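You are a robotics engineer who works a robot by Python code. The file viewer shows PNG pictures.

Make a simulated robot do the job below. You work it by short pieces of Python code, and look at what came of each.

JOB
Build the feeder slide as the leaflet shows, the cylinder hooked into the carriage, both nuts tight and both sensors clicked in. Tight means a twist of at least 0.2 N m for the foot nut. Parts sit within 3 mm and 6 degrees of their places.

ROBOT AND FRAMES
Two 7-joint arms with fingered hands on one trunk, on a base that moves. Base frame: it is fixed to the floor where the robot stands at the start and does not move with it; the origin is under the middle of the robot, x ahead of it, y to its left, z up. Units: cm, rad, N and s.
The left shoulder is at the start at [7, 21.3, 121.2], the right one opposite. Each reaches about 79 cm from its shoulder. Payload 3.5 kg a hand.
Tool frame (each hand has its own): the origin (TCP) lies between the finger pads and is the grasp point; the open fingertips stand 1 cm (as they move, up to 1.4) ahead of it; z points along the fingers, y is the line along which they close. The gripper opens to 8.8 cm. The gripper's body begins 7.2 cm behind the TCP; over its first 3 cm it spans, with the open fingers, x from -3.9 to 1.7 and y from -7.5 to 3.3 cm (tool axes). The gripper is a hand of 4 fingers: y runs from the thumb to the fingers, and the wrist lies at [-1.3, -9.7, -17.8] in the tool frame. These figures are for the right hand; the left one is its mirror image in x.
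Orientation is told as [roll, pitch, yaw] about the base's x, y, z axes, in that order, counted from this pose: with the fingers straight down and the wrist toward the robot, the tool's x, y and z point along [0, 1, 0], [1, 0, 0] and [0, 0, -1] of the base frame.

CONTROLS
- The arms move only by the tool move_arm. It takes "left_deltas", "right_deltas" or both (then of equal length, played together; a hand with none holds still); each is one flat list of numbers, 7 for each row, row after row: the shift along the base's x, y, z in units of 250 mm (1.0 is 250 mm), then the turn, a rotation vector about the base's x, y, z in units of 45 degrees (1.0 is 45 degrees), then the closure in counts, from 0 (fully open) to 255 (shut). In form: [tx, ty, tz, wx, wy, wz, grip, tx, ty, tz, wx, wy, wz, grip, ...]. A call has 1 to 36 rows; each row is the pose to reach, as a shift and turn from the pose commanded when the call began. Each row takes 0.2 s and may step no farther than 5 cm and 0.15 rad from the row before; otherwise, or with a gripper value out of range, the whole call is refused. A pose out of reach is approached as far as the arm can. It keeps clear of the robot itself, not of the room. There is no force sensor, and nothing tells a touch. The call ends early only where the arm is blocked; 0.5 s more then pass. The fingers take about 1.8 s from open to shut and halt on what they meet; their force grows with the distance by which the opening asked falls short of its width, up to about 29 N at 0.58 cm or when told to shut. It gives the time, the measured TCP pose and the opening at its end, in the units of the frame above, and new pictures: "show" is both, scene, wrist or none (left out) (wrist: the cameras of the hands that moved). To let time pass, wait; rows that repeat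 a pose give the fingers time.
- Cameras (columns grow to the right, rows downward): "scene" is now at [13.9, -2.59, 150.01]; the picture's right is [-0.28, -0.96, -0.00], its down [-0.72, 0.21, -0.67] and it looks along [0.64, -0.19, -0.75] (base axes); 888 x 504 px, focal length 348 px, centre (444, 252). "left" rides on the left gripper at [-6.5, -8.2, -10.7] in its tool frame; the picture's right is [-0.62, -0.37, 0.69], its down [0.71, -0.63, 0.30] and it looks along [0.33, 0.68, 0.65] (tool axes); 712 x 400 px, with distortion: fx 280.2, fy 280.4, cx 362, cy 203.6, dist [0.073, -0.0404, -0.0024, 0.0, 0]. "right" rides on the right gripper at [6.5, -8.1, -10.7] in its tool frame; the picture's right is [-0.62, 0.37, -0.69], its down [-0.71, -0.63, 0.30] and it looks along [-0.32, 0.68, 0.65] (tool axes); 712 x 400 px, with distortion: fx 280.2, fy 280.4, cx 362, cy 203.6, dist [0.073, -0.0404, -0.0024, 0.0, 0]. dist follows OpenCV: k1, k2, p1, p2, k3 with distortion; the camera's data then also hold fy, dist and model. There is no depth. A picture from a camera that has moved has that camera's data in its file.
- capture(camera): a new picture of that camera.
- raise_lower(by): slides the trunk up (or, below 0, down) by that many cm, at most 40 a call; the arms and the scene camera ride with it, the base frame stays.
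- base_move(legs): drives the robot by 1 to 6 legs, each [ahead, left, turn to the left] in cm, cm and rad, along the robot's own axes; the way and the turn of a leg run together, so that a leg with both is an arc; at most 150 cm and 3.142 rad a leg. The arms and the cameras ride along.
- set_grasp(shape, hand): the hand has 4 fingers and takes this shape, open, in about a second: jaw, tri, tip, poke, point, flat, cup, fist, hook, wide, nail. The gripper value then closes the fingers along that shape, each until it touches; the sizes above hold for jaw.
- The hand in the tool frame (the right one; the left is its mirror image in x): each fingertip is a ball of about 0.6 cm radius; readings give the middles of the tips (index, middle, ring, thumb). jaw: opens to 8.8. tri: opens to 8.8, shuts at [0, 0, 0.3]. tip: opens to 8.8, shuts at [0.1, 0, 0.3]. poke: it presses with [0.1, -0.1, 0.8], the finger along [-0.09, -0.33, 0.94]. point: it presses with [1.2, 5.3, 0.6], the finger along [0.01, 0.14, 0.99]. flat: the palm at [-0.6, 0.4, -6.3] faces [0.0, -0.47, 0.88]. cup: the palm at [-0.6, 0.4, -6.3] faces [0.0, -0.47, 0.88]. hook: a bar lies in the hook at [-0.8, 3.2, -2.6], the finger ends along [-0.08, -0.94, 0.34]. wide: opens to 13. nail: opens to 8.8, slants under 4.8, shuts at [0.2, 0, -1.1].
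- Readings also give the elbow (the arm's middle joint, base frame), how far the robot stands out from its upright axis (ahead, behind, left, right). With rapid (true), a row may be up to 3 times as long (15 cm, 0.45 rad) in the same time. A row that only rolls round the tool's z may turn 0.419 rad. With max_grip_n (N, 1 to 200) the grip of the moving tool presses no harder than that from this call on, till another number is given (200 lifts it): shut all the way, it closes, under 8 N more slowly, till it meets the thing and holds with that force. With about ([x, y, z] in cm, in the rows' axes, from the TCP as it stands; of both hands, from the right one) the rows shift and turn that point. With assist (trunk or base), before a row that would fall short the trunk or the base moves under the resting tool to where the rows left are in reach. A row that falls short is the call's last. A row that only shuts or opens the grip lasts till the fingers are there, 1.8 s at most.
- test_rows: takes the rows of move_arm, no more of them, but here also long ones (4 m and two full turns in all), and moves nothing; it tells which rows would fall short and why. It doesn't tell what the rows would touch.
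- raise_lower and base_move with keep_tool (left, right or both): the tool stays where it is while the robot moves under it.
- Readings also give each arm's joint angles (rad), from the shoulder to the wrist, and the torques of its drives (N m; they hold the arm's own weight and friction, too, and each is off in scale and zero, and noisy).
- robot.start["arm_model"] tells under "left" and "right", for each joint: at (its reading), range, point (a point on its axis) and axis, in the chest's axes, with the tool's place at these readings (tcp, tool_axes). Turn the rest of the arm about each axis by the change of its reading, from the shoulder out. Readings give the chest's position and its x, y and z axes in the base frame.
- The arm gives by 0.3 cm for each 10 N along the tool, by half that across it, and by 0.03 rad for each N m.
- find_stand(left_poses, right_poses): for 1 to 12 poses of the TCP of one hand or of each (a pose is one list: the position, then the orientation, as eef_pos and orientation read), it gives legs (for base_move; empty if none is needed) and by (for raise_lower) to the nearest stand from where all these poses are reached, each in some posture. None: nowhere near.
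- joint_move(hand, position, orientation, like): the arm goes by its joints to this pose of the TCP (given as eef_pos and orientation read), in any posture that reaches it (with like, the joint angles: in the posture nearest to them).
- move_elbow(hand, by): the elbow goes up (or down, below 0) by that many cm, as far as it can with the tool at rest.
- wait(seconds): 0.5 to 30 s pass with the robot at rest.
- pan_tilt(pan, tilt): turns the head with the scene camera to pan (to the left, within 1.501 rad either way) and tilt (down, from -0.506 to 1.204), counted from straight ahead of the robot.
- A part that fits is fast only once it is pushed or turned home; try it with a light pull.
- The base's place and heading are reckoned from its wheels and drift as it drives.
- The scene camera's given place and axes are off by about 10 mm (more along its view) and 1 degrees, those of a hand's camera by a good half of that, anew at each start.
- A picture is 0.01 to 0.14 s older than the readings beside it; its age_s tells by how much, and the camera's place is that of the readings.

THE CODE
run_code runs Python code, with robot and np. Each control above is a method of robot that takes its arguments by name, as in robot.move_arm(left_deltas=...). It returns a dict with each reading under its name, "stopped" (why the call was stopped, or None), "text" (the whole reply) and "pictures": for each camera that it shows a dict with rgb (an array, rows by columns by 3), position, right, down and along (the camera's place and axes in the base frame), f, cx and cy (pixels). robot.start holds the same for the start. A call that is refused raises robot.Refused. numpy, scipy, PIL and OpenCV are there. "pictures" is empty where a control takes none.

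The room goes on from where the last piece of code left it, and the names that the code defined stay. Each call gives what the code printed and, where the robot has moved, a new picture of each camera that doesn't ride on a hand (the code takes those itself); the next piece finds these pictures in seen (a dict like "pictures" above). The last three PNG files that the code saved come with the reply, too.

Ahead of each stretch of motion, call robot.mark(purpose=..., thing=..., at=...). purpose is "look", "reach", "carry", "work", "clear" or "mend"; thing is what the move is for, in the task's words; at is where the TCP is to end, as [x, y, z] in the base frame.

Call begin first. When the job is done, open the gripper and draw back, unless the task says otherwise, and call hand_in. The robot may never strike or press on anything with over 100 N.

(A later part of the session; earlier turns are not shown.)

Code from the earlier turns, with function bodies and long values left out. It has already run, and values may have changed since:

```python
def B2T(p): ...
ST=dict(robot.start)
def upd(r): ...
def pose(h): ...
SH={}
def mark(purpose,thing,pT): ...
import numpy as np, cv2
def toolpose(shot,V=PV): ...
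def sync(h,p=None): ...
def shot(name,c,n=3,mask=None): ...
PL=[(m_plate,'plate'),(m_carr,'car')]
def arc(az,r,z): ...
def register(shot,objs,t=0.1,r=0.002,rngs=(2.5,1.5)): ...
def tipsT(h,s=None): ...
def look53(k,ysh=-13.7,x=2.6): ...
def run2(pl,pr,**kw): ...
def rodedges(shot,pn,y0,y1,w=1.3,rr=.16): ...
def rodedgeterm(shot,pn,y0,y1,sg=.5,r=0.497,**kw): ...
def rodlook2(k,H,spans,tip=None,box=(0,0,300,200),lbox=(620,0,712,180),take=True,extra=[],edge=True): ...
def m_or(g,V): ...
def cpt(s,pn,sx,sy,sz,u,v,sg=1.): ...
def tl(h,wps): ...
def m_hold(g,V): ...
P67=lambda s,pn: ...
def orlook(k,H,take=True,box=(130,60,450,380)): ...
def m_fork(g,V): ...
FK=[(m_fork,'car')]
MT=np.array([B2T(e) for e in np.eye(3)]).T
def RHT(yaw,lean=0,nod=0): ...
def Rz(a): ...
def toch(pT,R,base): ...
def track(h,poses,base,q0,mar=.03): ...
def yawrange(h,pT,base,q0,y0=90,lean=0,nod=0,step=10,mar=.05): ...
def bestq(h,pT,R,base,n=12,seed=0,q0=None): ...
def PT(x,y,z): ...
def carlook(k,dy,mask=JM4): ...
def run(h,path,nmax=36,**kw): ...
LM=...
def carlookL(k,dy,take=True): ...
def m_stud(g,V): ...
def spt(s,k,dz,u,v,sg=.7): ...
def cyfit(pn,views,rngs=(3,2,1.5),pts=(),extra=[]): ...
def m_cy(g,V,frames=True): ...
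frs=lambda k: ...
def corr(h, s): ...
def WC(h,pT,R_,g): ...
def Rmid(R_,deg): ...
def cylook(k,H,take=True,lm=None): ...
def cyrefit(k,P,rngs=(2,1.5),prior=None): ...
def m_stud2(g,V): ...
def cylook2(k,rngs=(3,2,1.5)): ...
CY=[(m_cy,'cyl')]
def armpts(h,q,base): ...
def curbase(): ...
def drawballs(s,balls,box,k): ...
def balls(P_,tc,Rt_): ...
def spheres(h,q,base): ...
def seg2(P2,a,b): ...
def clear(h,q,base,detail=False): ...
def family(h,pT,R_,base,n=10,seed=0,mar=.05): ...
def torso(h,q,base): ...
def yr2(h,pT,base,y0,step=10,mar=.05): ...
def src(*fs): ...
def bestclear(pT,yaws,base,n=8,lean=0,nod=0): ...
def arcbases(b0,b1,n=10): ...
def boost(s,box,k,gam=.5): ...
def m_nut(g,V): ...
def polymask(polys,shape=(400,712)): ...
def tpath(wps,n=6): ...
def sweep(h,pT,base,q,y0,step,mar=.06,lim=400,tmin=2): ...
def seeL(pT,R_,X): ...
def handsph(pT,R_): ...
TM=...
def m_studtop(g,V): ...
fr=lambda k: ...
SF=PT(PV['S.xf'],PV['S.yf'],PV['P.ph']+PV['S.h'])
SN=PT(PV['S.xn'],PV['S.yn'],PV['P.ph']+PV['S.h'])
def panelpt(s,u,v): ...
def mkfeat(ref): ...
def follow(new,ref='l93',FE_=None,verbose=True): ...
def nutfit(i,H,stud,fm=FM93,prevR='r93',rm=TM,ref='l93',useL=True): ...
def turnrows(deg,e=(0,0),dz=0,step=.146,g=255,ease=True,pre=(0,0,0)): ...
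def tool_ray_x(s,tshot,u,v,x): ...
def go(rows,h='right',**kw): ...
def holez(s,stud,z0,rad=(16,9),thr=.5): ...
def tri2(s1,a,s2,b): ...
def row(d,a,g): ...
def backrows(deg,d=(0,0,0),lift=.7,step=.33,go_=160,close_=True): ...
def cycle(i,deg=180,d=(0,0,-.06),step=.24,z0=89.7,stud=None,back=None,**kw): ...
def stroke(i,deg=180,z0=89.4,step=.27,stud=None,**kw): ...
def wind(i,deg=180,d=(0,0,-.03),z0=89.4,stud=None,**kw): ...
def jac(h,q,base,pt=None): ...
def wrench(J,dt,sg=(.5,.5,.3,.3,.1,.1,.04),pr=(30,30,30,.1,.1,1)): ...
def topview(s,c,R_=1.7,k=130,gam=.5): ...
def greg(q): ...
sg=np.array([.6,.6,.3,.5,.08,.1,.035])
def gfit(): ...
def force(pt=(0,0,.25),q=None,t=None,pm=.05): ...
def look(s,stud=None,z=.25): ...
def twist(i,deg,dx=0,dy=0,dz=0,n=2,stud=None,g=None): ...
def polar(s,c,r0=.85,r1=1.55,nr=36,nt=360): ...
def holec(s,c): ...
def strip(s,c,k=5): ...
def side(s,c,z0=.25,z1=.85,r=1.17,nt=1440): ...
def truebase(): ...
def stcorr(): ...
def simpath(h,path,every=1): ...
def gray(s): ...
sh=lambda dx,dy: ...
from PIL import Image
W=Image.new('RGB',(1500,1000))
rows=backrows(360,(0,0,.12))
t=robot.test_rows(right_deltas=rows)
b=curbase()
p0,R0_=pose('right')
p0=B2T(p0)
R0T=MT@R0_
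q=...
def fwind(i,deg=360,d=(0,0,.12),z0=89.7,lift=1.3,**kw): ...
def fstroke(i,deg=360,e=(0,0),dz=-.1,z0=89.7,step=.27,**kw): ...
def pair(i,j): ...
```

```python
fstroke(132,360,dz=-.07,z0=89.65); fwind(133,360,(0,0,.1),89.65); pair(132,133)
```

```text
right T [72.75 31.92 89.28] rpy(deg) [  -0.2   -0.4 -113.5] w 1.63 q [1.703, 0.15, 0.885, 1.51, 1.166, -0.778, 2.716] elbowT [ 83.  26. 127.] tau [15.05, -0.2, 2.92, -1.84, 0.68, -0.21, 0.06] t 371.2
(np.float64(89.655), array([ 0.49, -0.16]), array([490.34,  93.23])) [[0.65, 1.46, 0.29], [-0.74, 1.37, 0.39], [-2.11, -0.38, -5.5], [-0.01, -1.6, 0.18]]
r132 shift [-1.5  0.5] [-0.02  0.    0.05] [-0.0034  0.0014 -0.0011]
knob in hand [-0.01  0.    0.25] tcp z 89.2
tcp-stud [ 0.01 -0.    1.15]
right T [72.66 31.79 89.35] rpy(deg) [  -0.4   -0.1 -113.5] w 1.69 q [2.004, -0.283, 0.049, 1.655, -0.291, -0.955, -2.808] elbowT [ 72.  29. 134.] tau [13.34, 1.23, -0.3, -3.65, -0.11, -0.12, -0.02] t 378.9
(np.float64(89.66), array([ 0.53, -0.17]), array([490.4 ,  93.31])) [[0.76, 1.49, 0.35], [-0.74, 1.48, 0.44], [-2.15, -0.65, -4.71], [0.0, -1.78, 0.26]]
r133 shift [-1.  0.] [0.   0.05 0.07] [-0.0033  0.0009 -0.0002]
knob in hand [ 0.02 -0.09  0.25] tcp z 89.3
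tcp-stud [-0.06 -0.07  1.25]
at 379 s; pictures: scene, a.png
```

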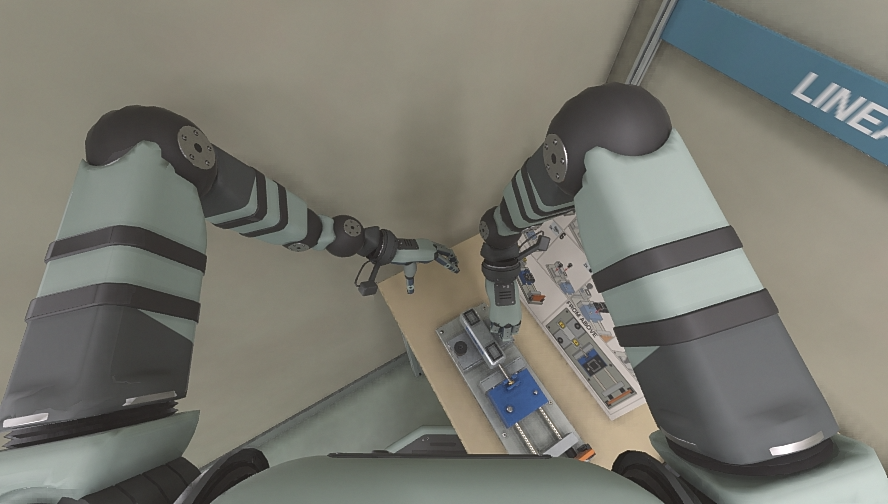

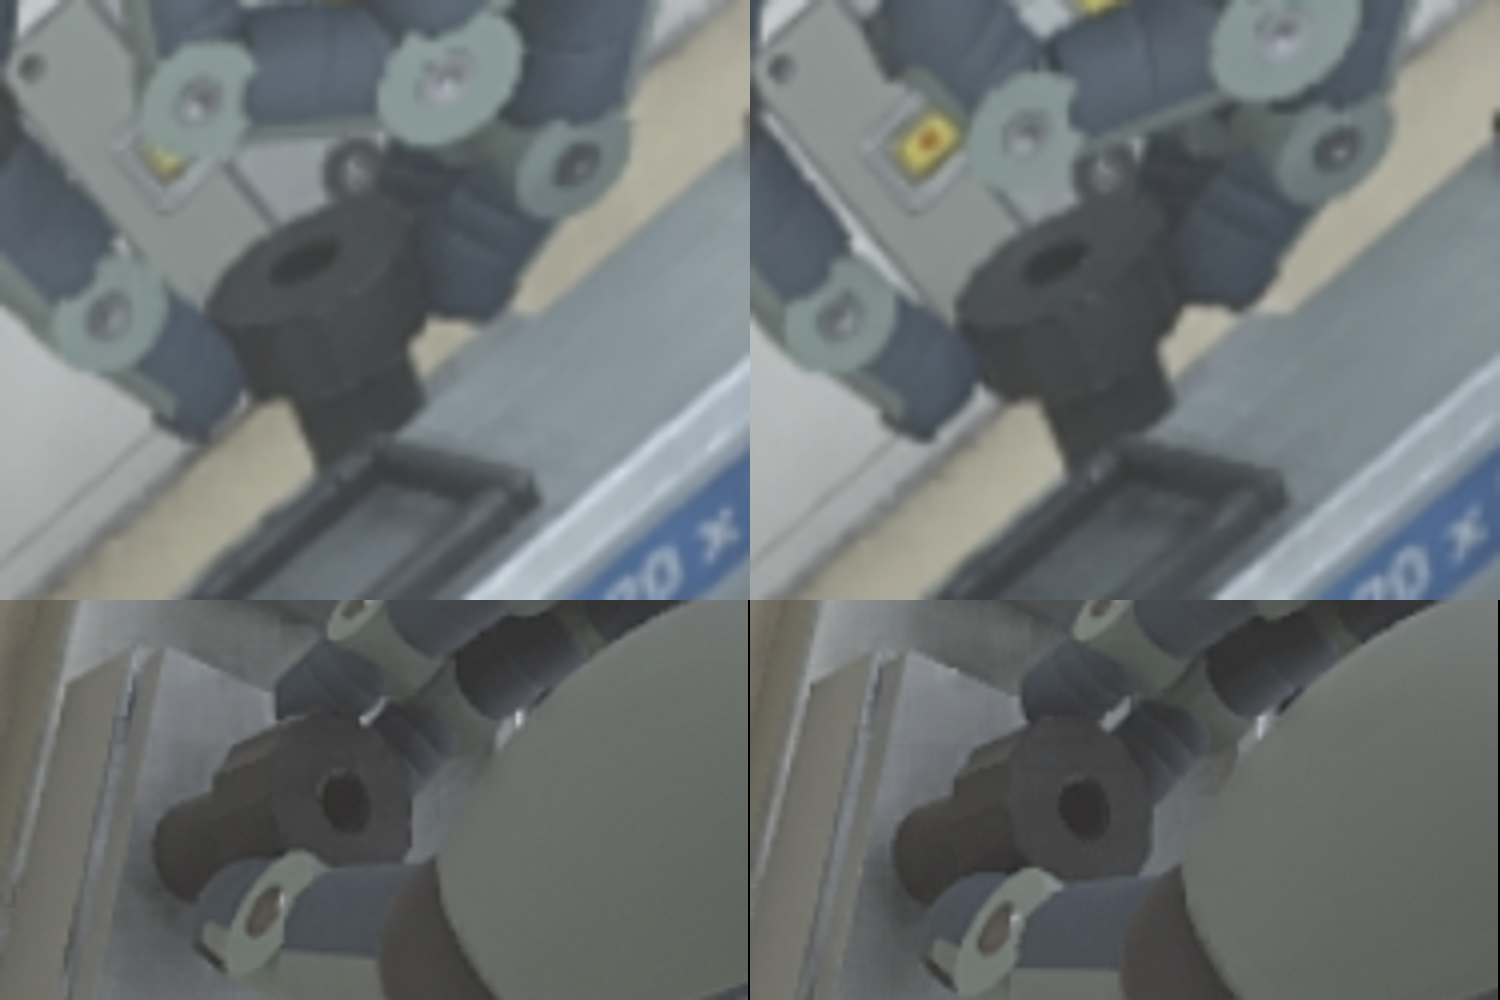

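```python
fstroke(134,360,dz=-.1,z0=89.55); fwind(135,360,(0.03,0.04,.03),89.55,max_grip_n=5); pair(134,135)
```

```text
right T [72.8  31.86 89.28] rpy(deg) [  -0.    -0.6 -113.5] w 1.48 q [1.689, 0.152, 0.901, 1.499, 1.19, -0.77, 2.704] elbowT [ 83.  26. 127.] tau [14.21, -0.77, 3.41, -1.13, 0.07, -0.14, -0.03] t 384.7
(np.float64(89.545), array([ 0.45, -0.14]), array([491.15,  94.79])) [[0.77, 1.31, 0.38], [-0.64, 1.44, 0.3], [-2.09, -0.28, -5.5], [-0.04, -1.57, 0.17]]
r134 shift [-1.5  0. ] [-0.06  0.02  0.07] [-0.0022  0.0016 -0.0006]
knob in hand [-0.04 -0.03  0.25] tcp z 89.21
tcp-stud [ 0.02 -0.04  1.16]
right T [72.89 31.93 89.29] rpy(deg) [  -0.2   -0.4 -113.3] w 1.78 q [1.99, -0.307, 0.012, 1.634, -0.353, -0.96, -2.777] elbowT [ 72.  29. 134.] tau [14.05, 1.29, -0.52, -3.78, -0.01, -0.04, 0.06] t 392.8
(np.float64(89.53), array([ 0.47, -0.18]), array([491.13,  94.53])) [[0.82, 1.52, 0.37], [-0.74, 1.55, 0.37], [-2.09, -0.57, -4.99], [-0.04, -1.73, 0.21]]
r135 shift [-2.5  0. ] [-0.11  0.02  0.09] [-0.0032  0.0013 -0.0014]
knob in hand [-0.04  0.05  0.25] tcp z 89.24
tcp-stud [0.06 0.03 1.19]
at 393 s; pictures: scene, a.png
```

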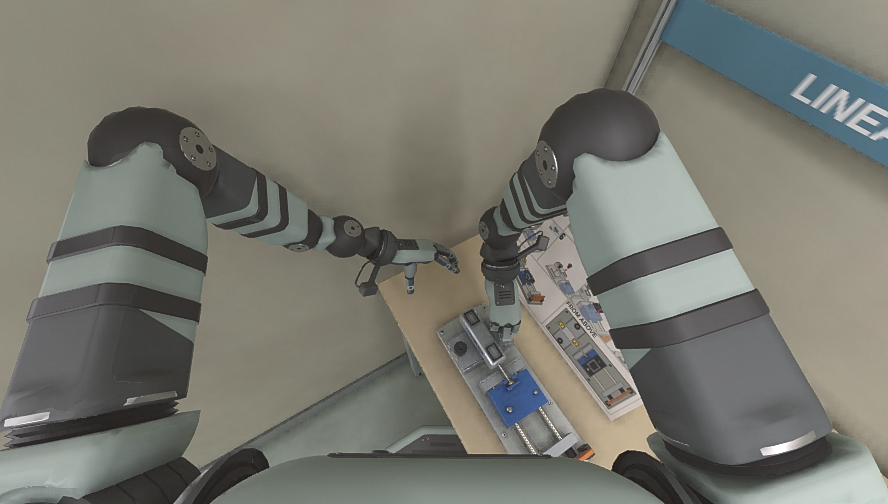

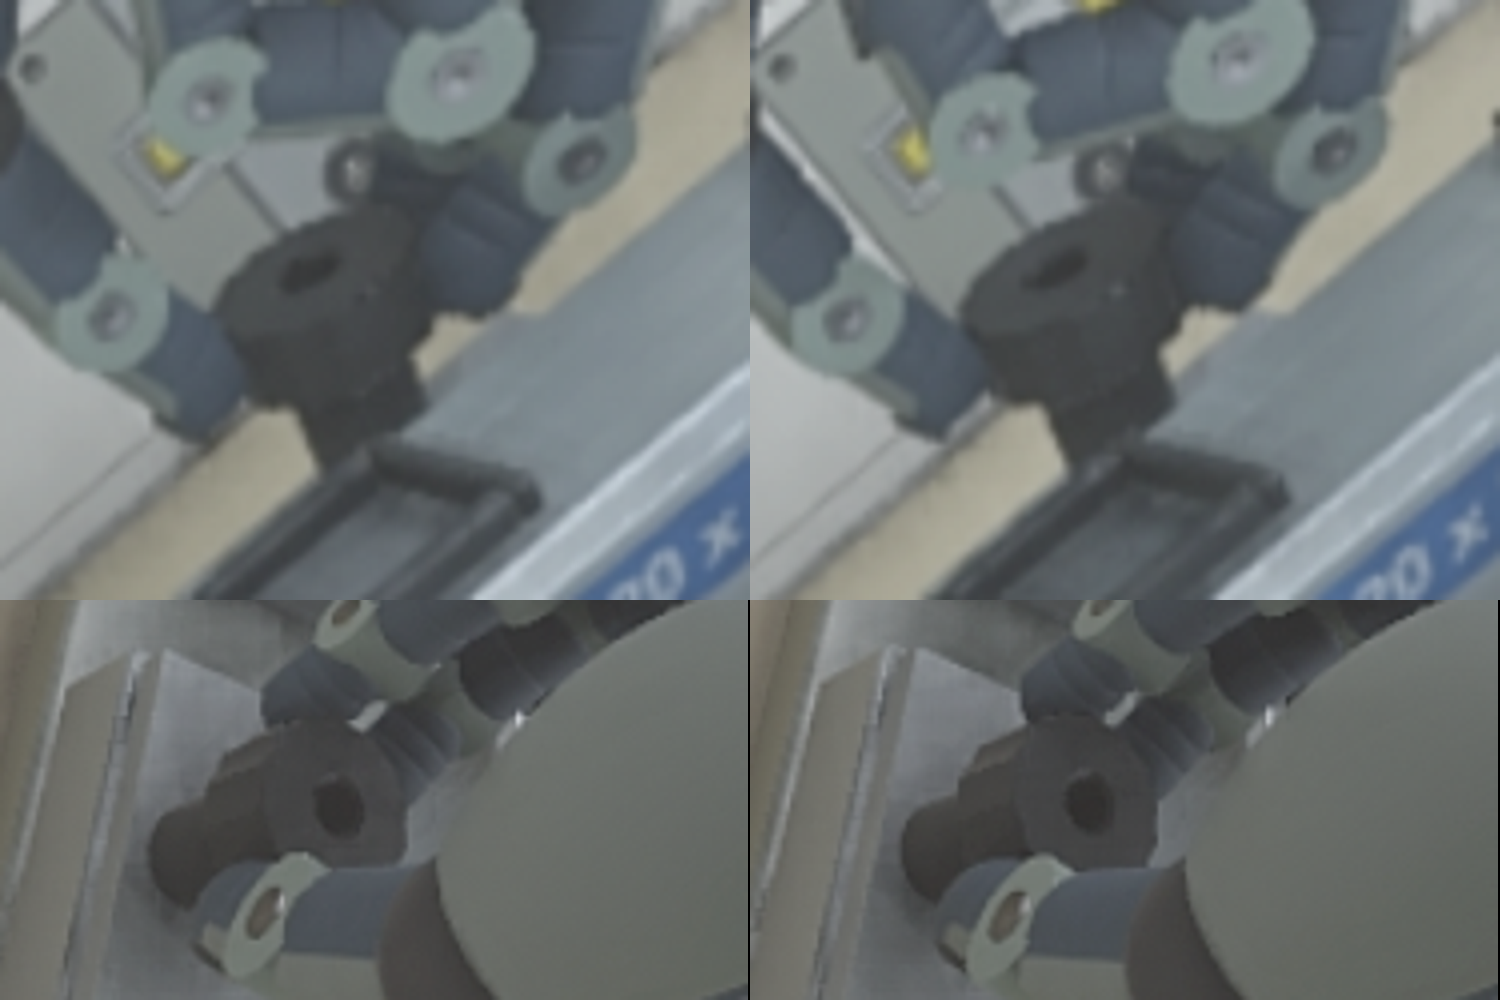

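```python
fstroke(136,360,dz=-.06,z0=89.45); pair(135,136)
def inh(s):  # knob view in hand
    return boost(s,(300,205,390,295),8,.55)
W=Image.new('RGB',(1440,720)); W.paste(inh('r135'),(0,0)); W.paste(inh('r136'),(720,0)); W.save('b.png'); force((0,0,.25))
```

```text
right T [72.76 31.96 89.3 ] rpy(deg) [  -0.1   -0.3 -113.8] w 1.98 q [1.707, 0.159, 0.894, 1.518, 1.171, -0.775, 2.723] elbowT [ 83.  26. 127.] tau [15.18, 0.39, 2.92, -1.32, 0.73, 0.06, 0.08] t 398.6
(np.float64(89.455), array([ 0.64, -0.23]), array([491.42,  95.3 ])) [[0.78, 1.35, 0.26], [-0.74, 1.55, 0.37], [-2.12, -0.36, -5.24], [-0.04, -1.73, 0.21]]
r136 shift [-0.5  0.5] [-0.   -0.02 -0.  ] [-0.0024  0.0014 -0.0007]
knob in hand [-0.02  0.04  0.25] tcp z 89.16
tcp-stud [0.04 0.02 1.11]
dtau [ 1.07  0.55 -1.01 -0.02  0.33  0.34  0.03] wrench [ 2.08 -1.03  0.14 -0.   -0.   -0.03] sd [0.38 0.72 0.99 0.1  0.05 0.06]
at 399 s; pictures: scene, a.png, b.png
```

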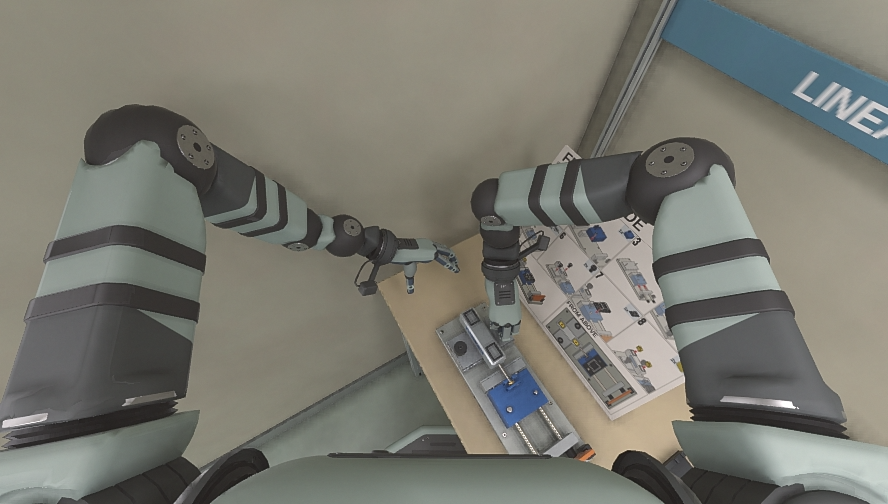

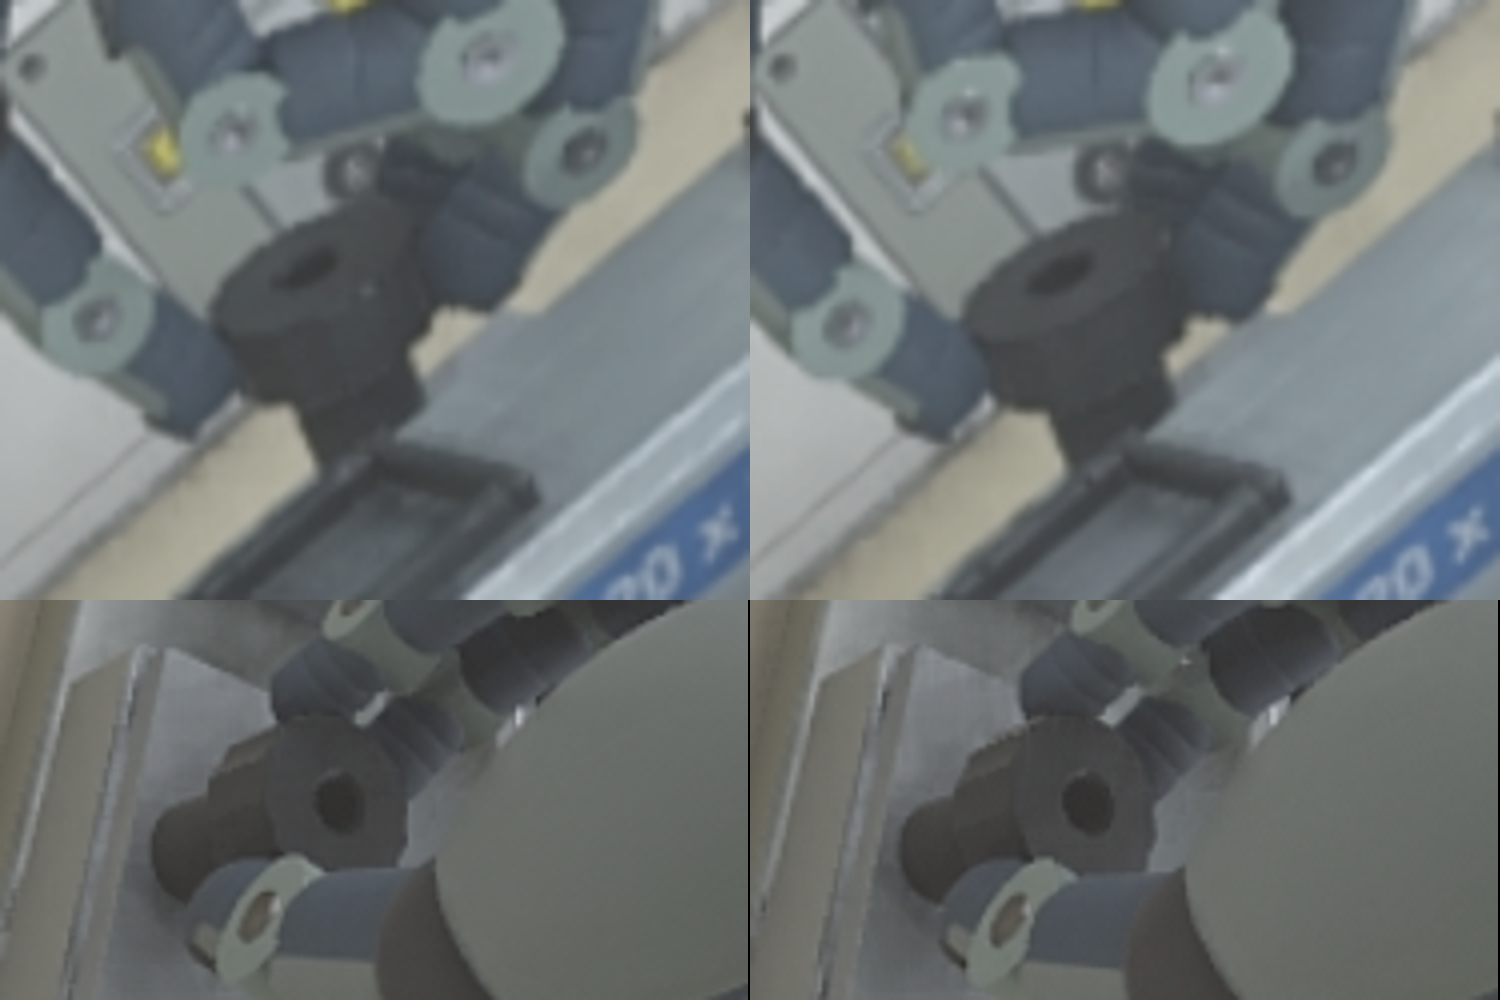

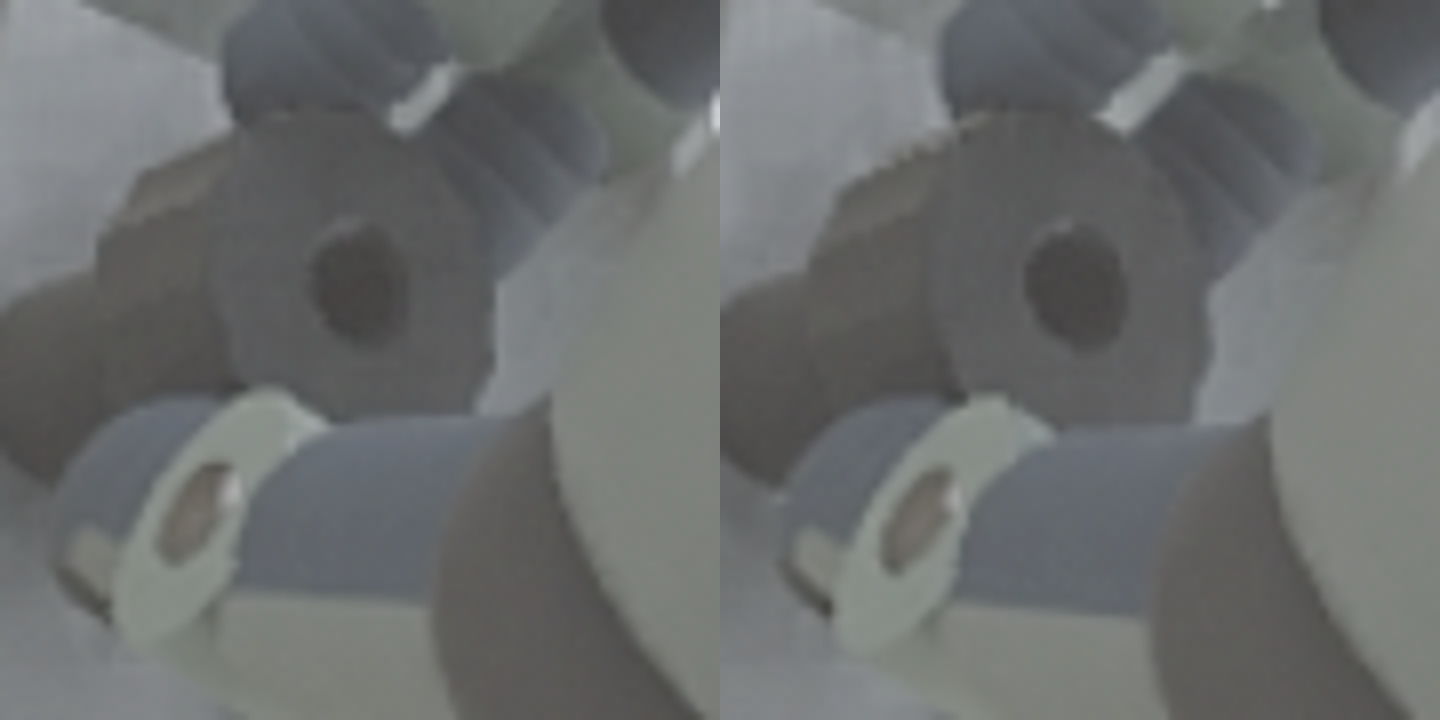

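```python
fwind(137,245,(0,0,.05),89.45)
W=Image.new('RGB',(1440,720)); W.paste(inh('r137'),(0,0)); W.paste(boost('l137',(450,50,540,140),8,.6),(720,0)); W.save('b.png'); force((0,0,.25))
```

```text
right T [72.81 31.94 89.2 ] rpy(deg) [ -0.3  -0.3 131.6] w 2.04 q [2.028, 0.284, 0.049, 2.168, -0.489, 0.199, -1.571] elbowT [ 87.  21. 135.] tau [11.2, -1.07, 1.12, 0.35, -0.37, 0.05, 0.06] t 404.9
(np.float64(89.37), array([-10.86,   4.12]), array([480.53, 100.73])) [[0.83, 1.62, 0.32], [-0.7, 1.5, 0.29], [-2.12, -0.51, -4.78], [-0.04, -1.73, 0.21]]
r137 shift [-2.  1.] [0.01 0.04 0.15] [-0.001   0.0001 -0.0009]
knob in hand [0.12 0.02 0.25] tcp z 89.22
tcp-stud [0.1  0.06 1.16]
dtau [-0.33  0.12  0.11  0.37  0.32  0.03  0.01] wrench [ 0.21  0.43  2.46  0.03 -0.    0.02] sd [0.47 1.15 1.99 0.1  0.05 0.05]
at 405 s; pictures: scene, b.png
```

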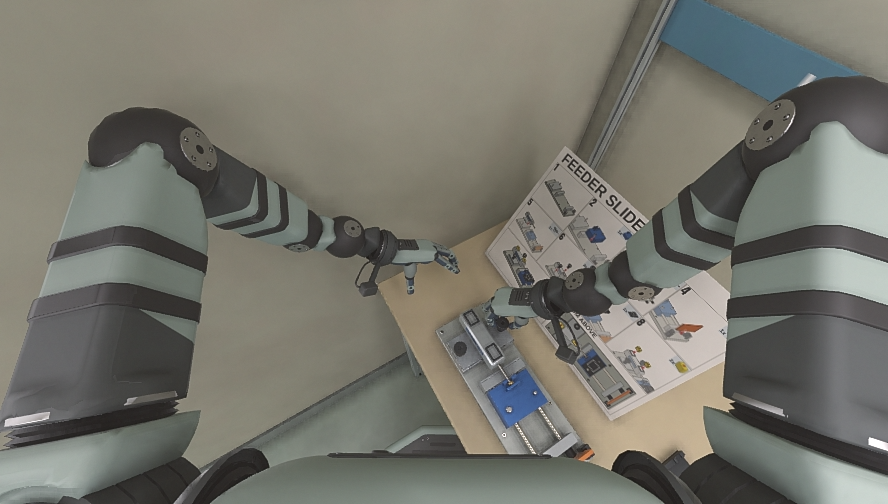

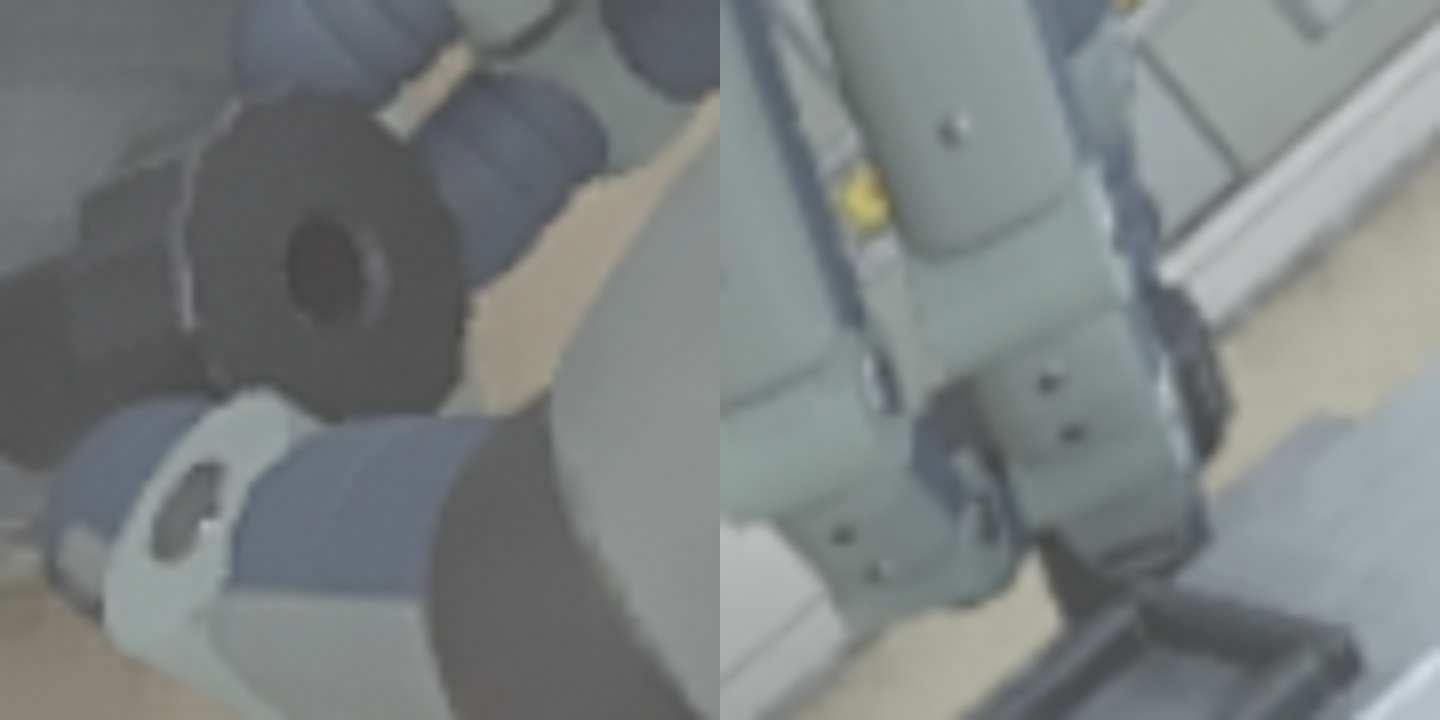

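```python
shot('r137','right',8,mask=TM); look_=look
def look(s,stud=None,z=.25,n=8):
    stud=SN if stud is None else stud
    shot(s,'right',n,mask=TM); register(s,PL+CY+FK,.2,.004); Rt,ot=toolpose(s); kc=Rt.T@(np.r_[stud[:2],ot[2]-z]-ot); print('knob in hand',kc.round(2),'tcp z',ot[2].round(2)); return kc
look('r137',SF)
cf=np.r_[SF[:2],89.45]
ims=[strip(s,np.r_[SF[:2],z],4) for s,z in (('r135',89.54),('r136',89.45),('r137',89.45))]
W=Image.new('RGB',(1440,330+450))
for i,im in enumerate(ims): W.paste(im,(0,110*i))
for i,(s,z) in enumerate((('r135',89.54),('r136',89.45),('r137',89.45))): W.paste(topview(s,holec(s,np.r_[SF[:2],z])),(450*i,335))
W.save('a.png')
```

```text
r137 shift [-2.  1.] [0.01 0.04 0.15] [-0.0012  0.0004 -0.0004]
knob in hand [0.12 0.01 0.25] tcp z 89.21
at 405 s; pictures: a.png
```

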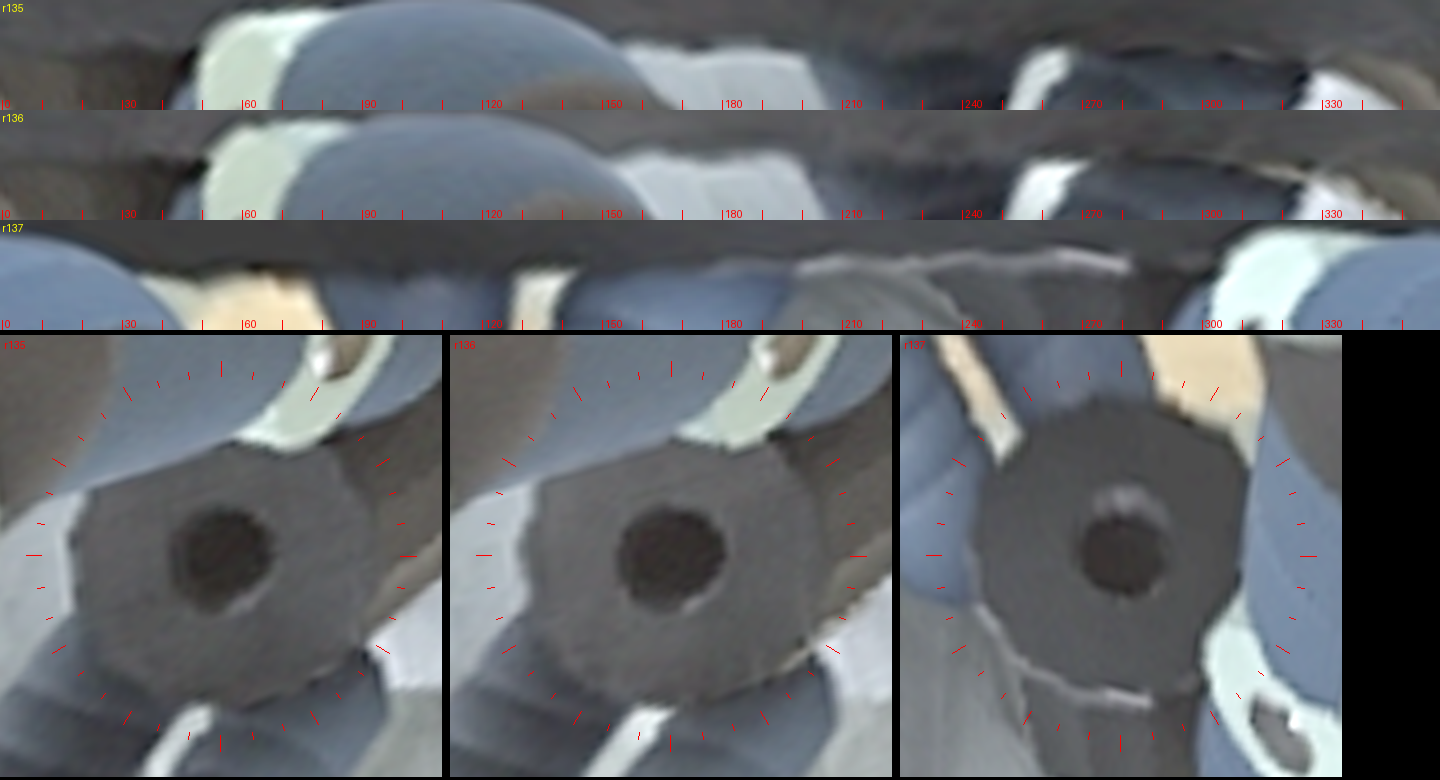

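```python
def ribphase(s,c,show=False):
    c=holec(s,c); nt=360; a=polar(s,c,1.0,1.45,46,nt).mean(2); a=np.sqrt(np.clip(a,1,255)); r=np.linspace(1.0,1.45,46)
    from scipy.ndimage import gaussian_filter
    g=np.gradient(gaussian_filter(a,(1.5,1.0),mode=('nearest','wrap')),axis=0); i=np.argmax(g[5:38],0)+5; m=g[i,np.arange(nt)]
    re=np.array([ (lambda w,rr:(w*rr).sum()/max(w.sum(),1e-9))(np.clip(g[max(i[k]-5,0):i[k]+6,k],0,None)**2,r[max(i[k]-5,0):i[k]+6]) for k in range(nt)])
    t=np.radians(np.arange(nt)); w=np.clip(m/0.12,0,1)**2*((re>1.08)&(re<1.34))
    from scipy.ndimage import gaussian_filter1d as gf
    for it in range(3):
        tr=gf(re*w,14,mode='wrap')/np.maximum(gf(w,14,mode='wrap'),1e-6); d=re-tr; w=w*(abs(d)<.075)
    z=(w*d*np.exp(14j*t)).sum()/w.sum(); return round(np.degrees(np.angle(z))/14%(360/14),1),round(2*abs(z),3),round(w.sum())
for s,z in (('r135',89.54),('r136',89.45),('r137',89.45)): print(s,ribphase(s,np.r_[SF[:2],z]))
def views(names,c):
    W=Image.new('RGB',(1440,110*len(names)+450))
    for i,s in enumerate(names): W.paste(strip(s,c,4),(0,110*i))
    for i,s in enumerate(names[-3:]): W.paste(topview(s,holec(s,c)),(450*i,110*len(names)+5))
    W.save('a.png')
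go(turnrows(-38.6,e=(-.08,-.04),step=.2)); print(ST['right_fingertips']); force(look('r138',SF)); print(ribphase('r138',cf)); views(['r137','r138'],cf)
```

```text
r135 (np.float64(21.6), np.float64(0.023), 94)
r136 (np.float64(23.9), np.float64(0.029), 116)
r137 (np.float64(20.9), np.float64(0.014), 155)
right T [72.8  31.81 89.34] rpy(deg) [-0.  -0.3 93. ] w 1.74 q [1.997, 0.23, 0.161, 2.344, -0.286, 0.813, -0.934] elbowT [ 86.  23. 134.] tau [10.57, -0.84, 0.92, 2.18, 0.06, 0.04, 0.04] t 406.5
[[0.9, 1.51, 0.43], [-0.76, 1.47, 0.46], [-2.12, -0.4, -5.38], [-0.03, -1.73, 0.29]]
r138 shift [-3.   2.5] [0.02 0.08 0.07] [ 0.0013 -0.0001 -0.0023]
knob in hand [0.1  0.04 0.25] tcp z 89.28
dtau [-0.24 -0.12 -0.23  1.36  0.53 -0.2  -0.01] wrench [-0.4  -3.45 -1.62  0.02 -0.01  0.03] sd [0.49 1.28 2.28 0.1  0.05 0.05]
(np.float64(9.5), np.float64(0.021), 151)
at 407 s; pictures: scene, a.png
```

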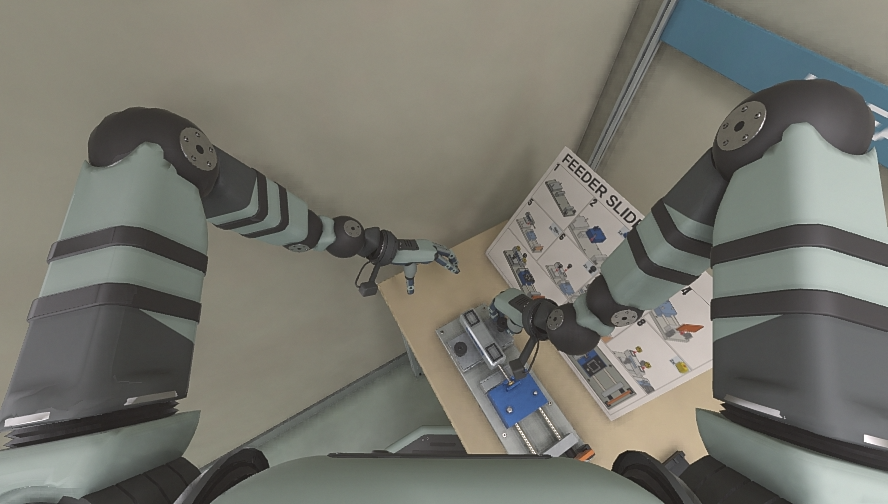

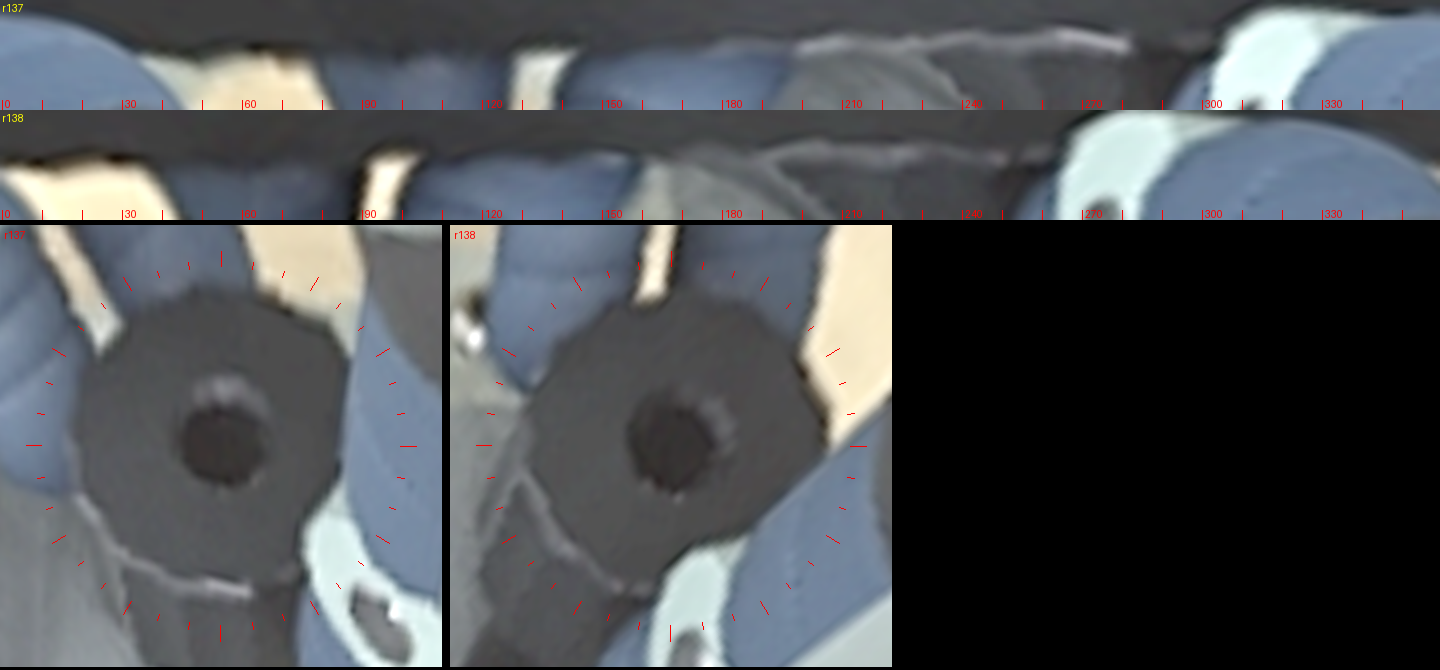

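```python
go(turnrows(-38.6,e=(-.08,-.04),dz=-.05,step=.2)); print(ST['right_fingertips']); force(look('r139',SF)); print(ribphase('r139',cf)); views(['r137','r138','r139'],cf)
shot('l139','left',4,mask=LM); follow('l139',verbose=False); print(holez('l139',SF,89.45,rad=(8.5,4.6))); boost('l139',(450,50,540,140),8,.6).save('b.png')
```

```text
right T [72.82 31.78 89.19] rpy(deg) [-0.2 -0.4 54.4] w 1.77 q [1.925, -0.199, 0.553, 2.344, 1.058, 0.801, 0.998] elbowT [ 74.  29. 132.] tau [9.92, 0.22, 2.18, 1.15, 0.34, 0.51, 0.21] t 408.0
[[0.9, 1.51, 0.43], [-0.75, 1.38, 0.34], [-2.12, -0.4, -5.38], [-0.25, -1.51, 0.25]]
r139 shift [-3.5  1.5] [0.07 0.02 0.15] [ 0.001   0.0017 -0.0027]
knob in hand [ 0.21 -0.    0.25] tcp z 89.21
dtau [-0.17 -0.64  1.05  0.37 -0.31  0.25  0.16] wrench [ 1.7  -2.01 -2.93 -0.01  0.    0.12] sd [0.45 1.17 1.95 0.1  0.05 0.05]
(np.float64(18.0), np.float64(0.012), 202)
(np.float64(89.415), array([ 0.81, -0.31]), array([491.93,  95.89]))
at 408 s; pictures: scene, a.png, b.png
```

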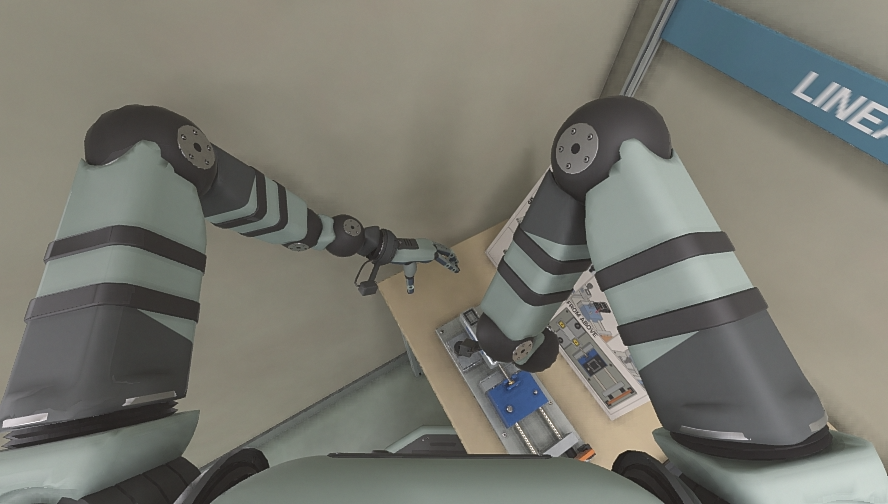

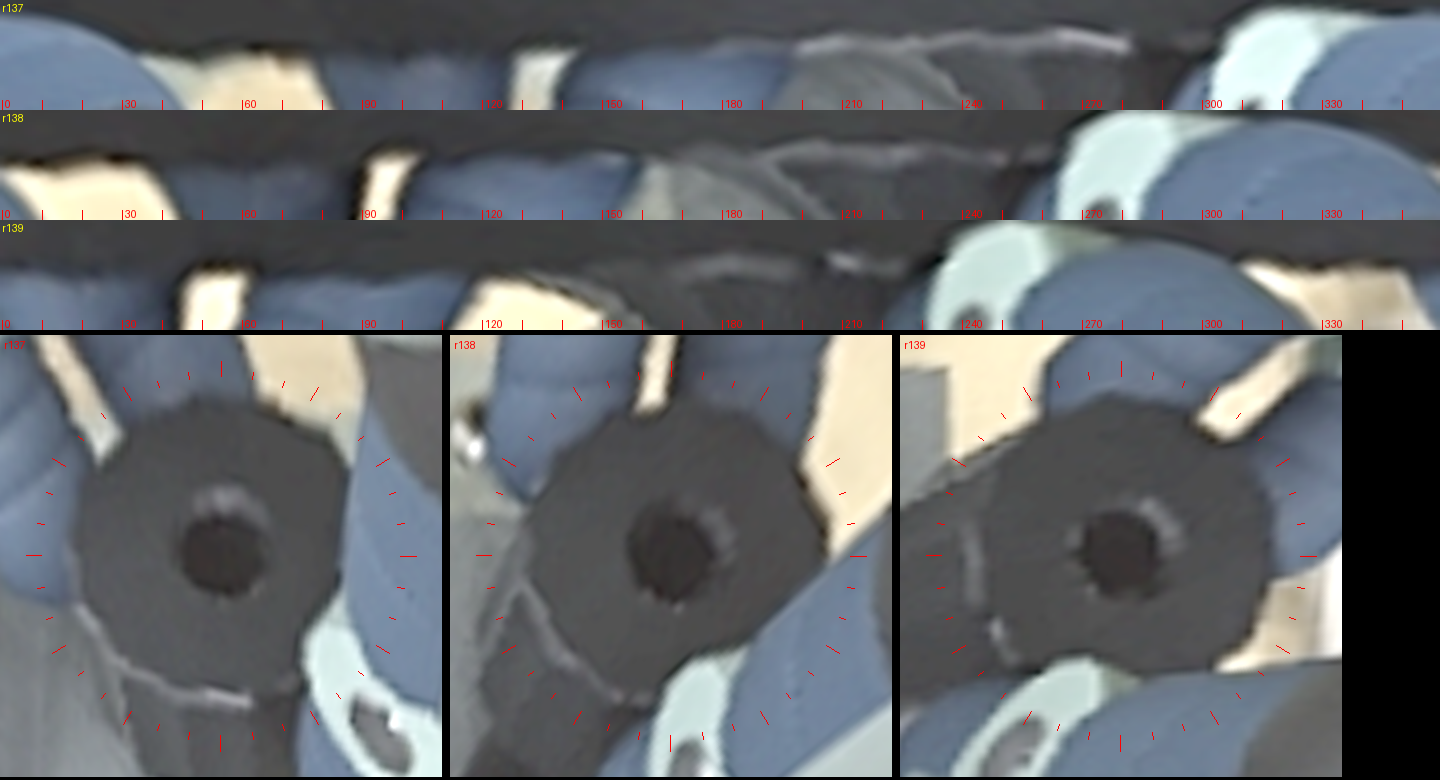

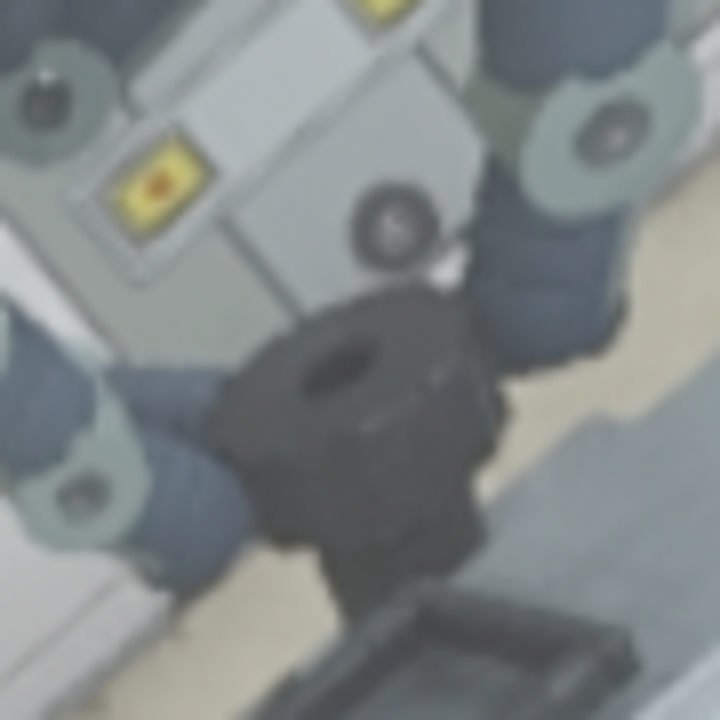

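```python
c=robot.capture(camera='right'); print([k for k in c.keys()], c['text'][:300])
print(ST['right_joint torques'])
for k in range(2):
    r=upd(robot.wait(seconds=.5)); print(r['right_joint torques'],r['right_joint angles'],r['right_fingertips'],r['right_gripper_width'])
print(sg)
```

```text
['stopped', 'text', 'taken', 'pictures'] taken
[9.92, 0.22, 2.18, 1.15, 0.34, 0.51, 0.21]
[9.93, 0.09, 2.21, 1.36, 0.22, 0.68, 0.22] [1.923, -0.201, 0.553, 2.344, 1.059, 0.801, 1.0] [[0.82, 1.49, 0.38], [-0.75, 1.38, 0.34], [-2.12, -0.4, -5.38], [-0.25, -1.51, 0.25]] 1.84
[10.18, 0.34, 2.22, 1.34, 0.14, 0.72, 0.18] [1.923, -0.201, 0.553, 2.344, 1.059, 0.801, 1.0] [[0.82, 1.49, 0.38], [-0.75, 1.38, 0.34], [-2.12, -0.4, -5.38], [-0.25, -1.51, 0.25]] 1.84
[0.6   0.6   0.3   0.5   0.08  0.1   0.035]
at 409 s; pictures: scene
```

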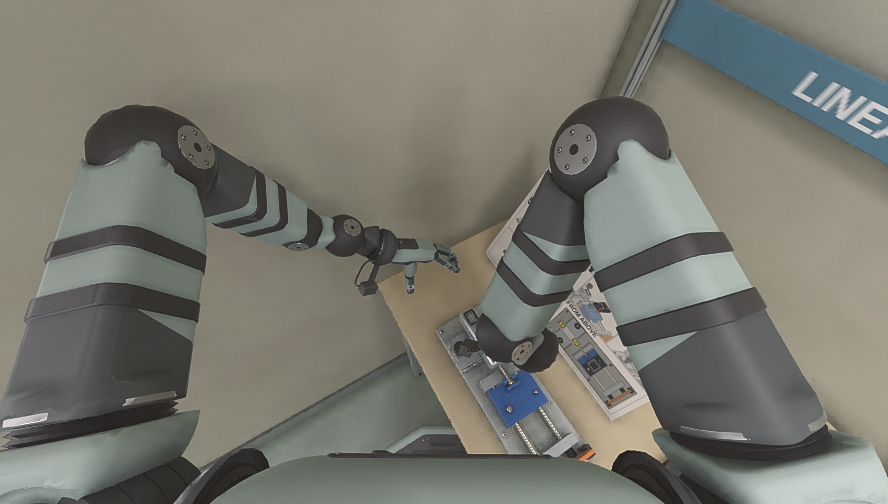

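```python
def favg(pt,n=2):
    ts=[ST['right_joint torques']]
    for k in range(n): ts.append(upd(robot.wait(seconds=.5))['right_joint torques'])
    sync('right'); return force(pt,t=np.mean(ts,0))
def tw(i,deg,dx=0,dy=0,dz=0,n=2,stud=SF,navg=1,**kw):
    R_=MT@pose('right')[1]; R_=Rz(np.radians(-deg/2))@R_; d=R_[:,0]*dx+R_[:,1]*dy+[0,0,dz]
    rows=sum([row(d*k/n,-np.radians(deg)*k/n,255) for k in range(1,n+1)],[]); go(rows,**kw)
    kc=look(f'r{i}',stud); w=favg(kc,navg); print(ST['right_fingertips'],ST['right_gripper_width']); shot(f'l{i}','left',8,mask=LM); follow(f'l{i}',verbose=False)
    print('rib',ribphase(f'r{i}',np.r_[stud[:2],89.43])); return w
print(jac('right',ST['right_joint angles'],curbase(),pt=(0,0,.25)).T.round(3))
shot('l139','left',8,mask=LM); follow('l139',verbose=False)
tw(140,22,dx=.4,n=4); cf=np.r_[SF[:2],89.43]; views(['r138','r139','r140'],cf)
def lpair(*ns,box=(462,72,522,132),k=10):
    W=Image.new('RGB',(60*k*len(ns),60*k))
    for j,n in enumerate(ns):
        a=SH[f'l{n}']['rgb'][box[1]:box[3],box[0]:box[2]].astype(np.float32); ref=np.median(a[18:30,22:36]); a=np.clip((a/ref-.55)/.9,0,1)*255
        W.paste(Image.fromarray(a.astype(np.uint8)).resize((60*k,60*k),Image.BICUBIC),(60*k*j,0))
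    W.save('b.png')
lpair(139,140)
```

```text
[[ 0.038  0.356 -0.288 -0.994  0.108  0.003]
 [-0.141  0.106 -0.032  0.039  0.334  0.942]
 [ 0.412 -0.148 -0.032  0.297  0.896 -0.33 ]
 [-0.179 -0.352  0.017  0.791 -0.424 -0.44 ]
 [-0.138  0.15  -0.084 -0.586 -0.732 -0.347]
 [ 0.17   0.091 -0.061 -0.54   0.672 -0.506]
 [ 0.031  0.01  -0.008  0.     0.602  0.799]]
right T [72.39 32.24 89.33] rpy(deg) [-0.2 -0.2 32.4] w 1.91 q [1.869, -0.257, 0.675, 2.227, 1.258, 0.476, 1.374] elbowT [ 72.  30. 131.] tau [9.23, 0.23, 2.06, 1.23, 0.32, 0.37, 0.03] t 410.3
r140 shift [-4.5  0. ] [ 0.12 -0.07  0.12] [-0.0001  0.002  -0.0011]
knob in hand [-0.33  0.04  0.25] tcp z 89.32
dtau [-0.46 -0.47  0.47  1.09 -0.61  0.17 -0.03] wrench [ 0.75 -1.7   1.47  0.    0.01 -0.06] sd [0.5  0.96 1.61 0.1  0.05 0.05]
[[0.83, 1.39, 0.27], [-0.9, 1.49, 0.44], [-2.12, -0.4, -5.38], [0.24, -1.58, 0.19]] 1.84
rib (np.float64(17.9), np.float64(0.021), 121)
at 411 s; pictures: scene, a.png, b.png
```

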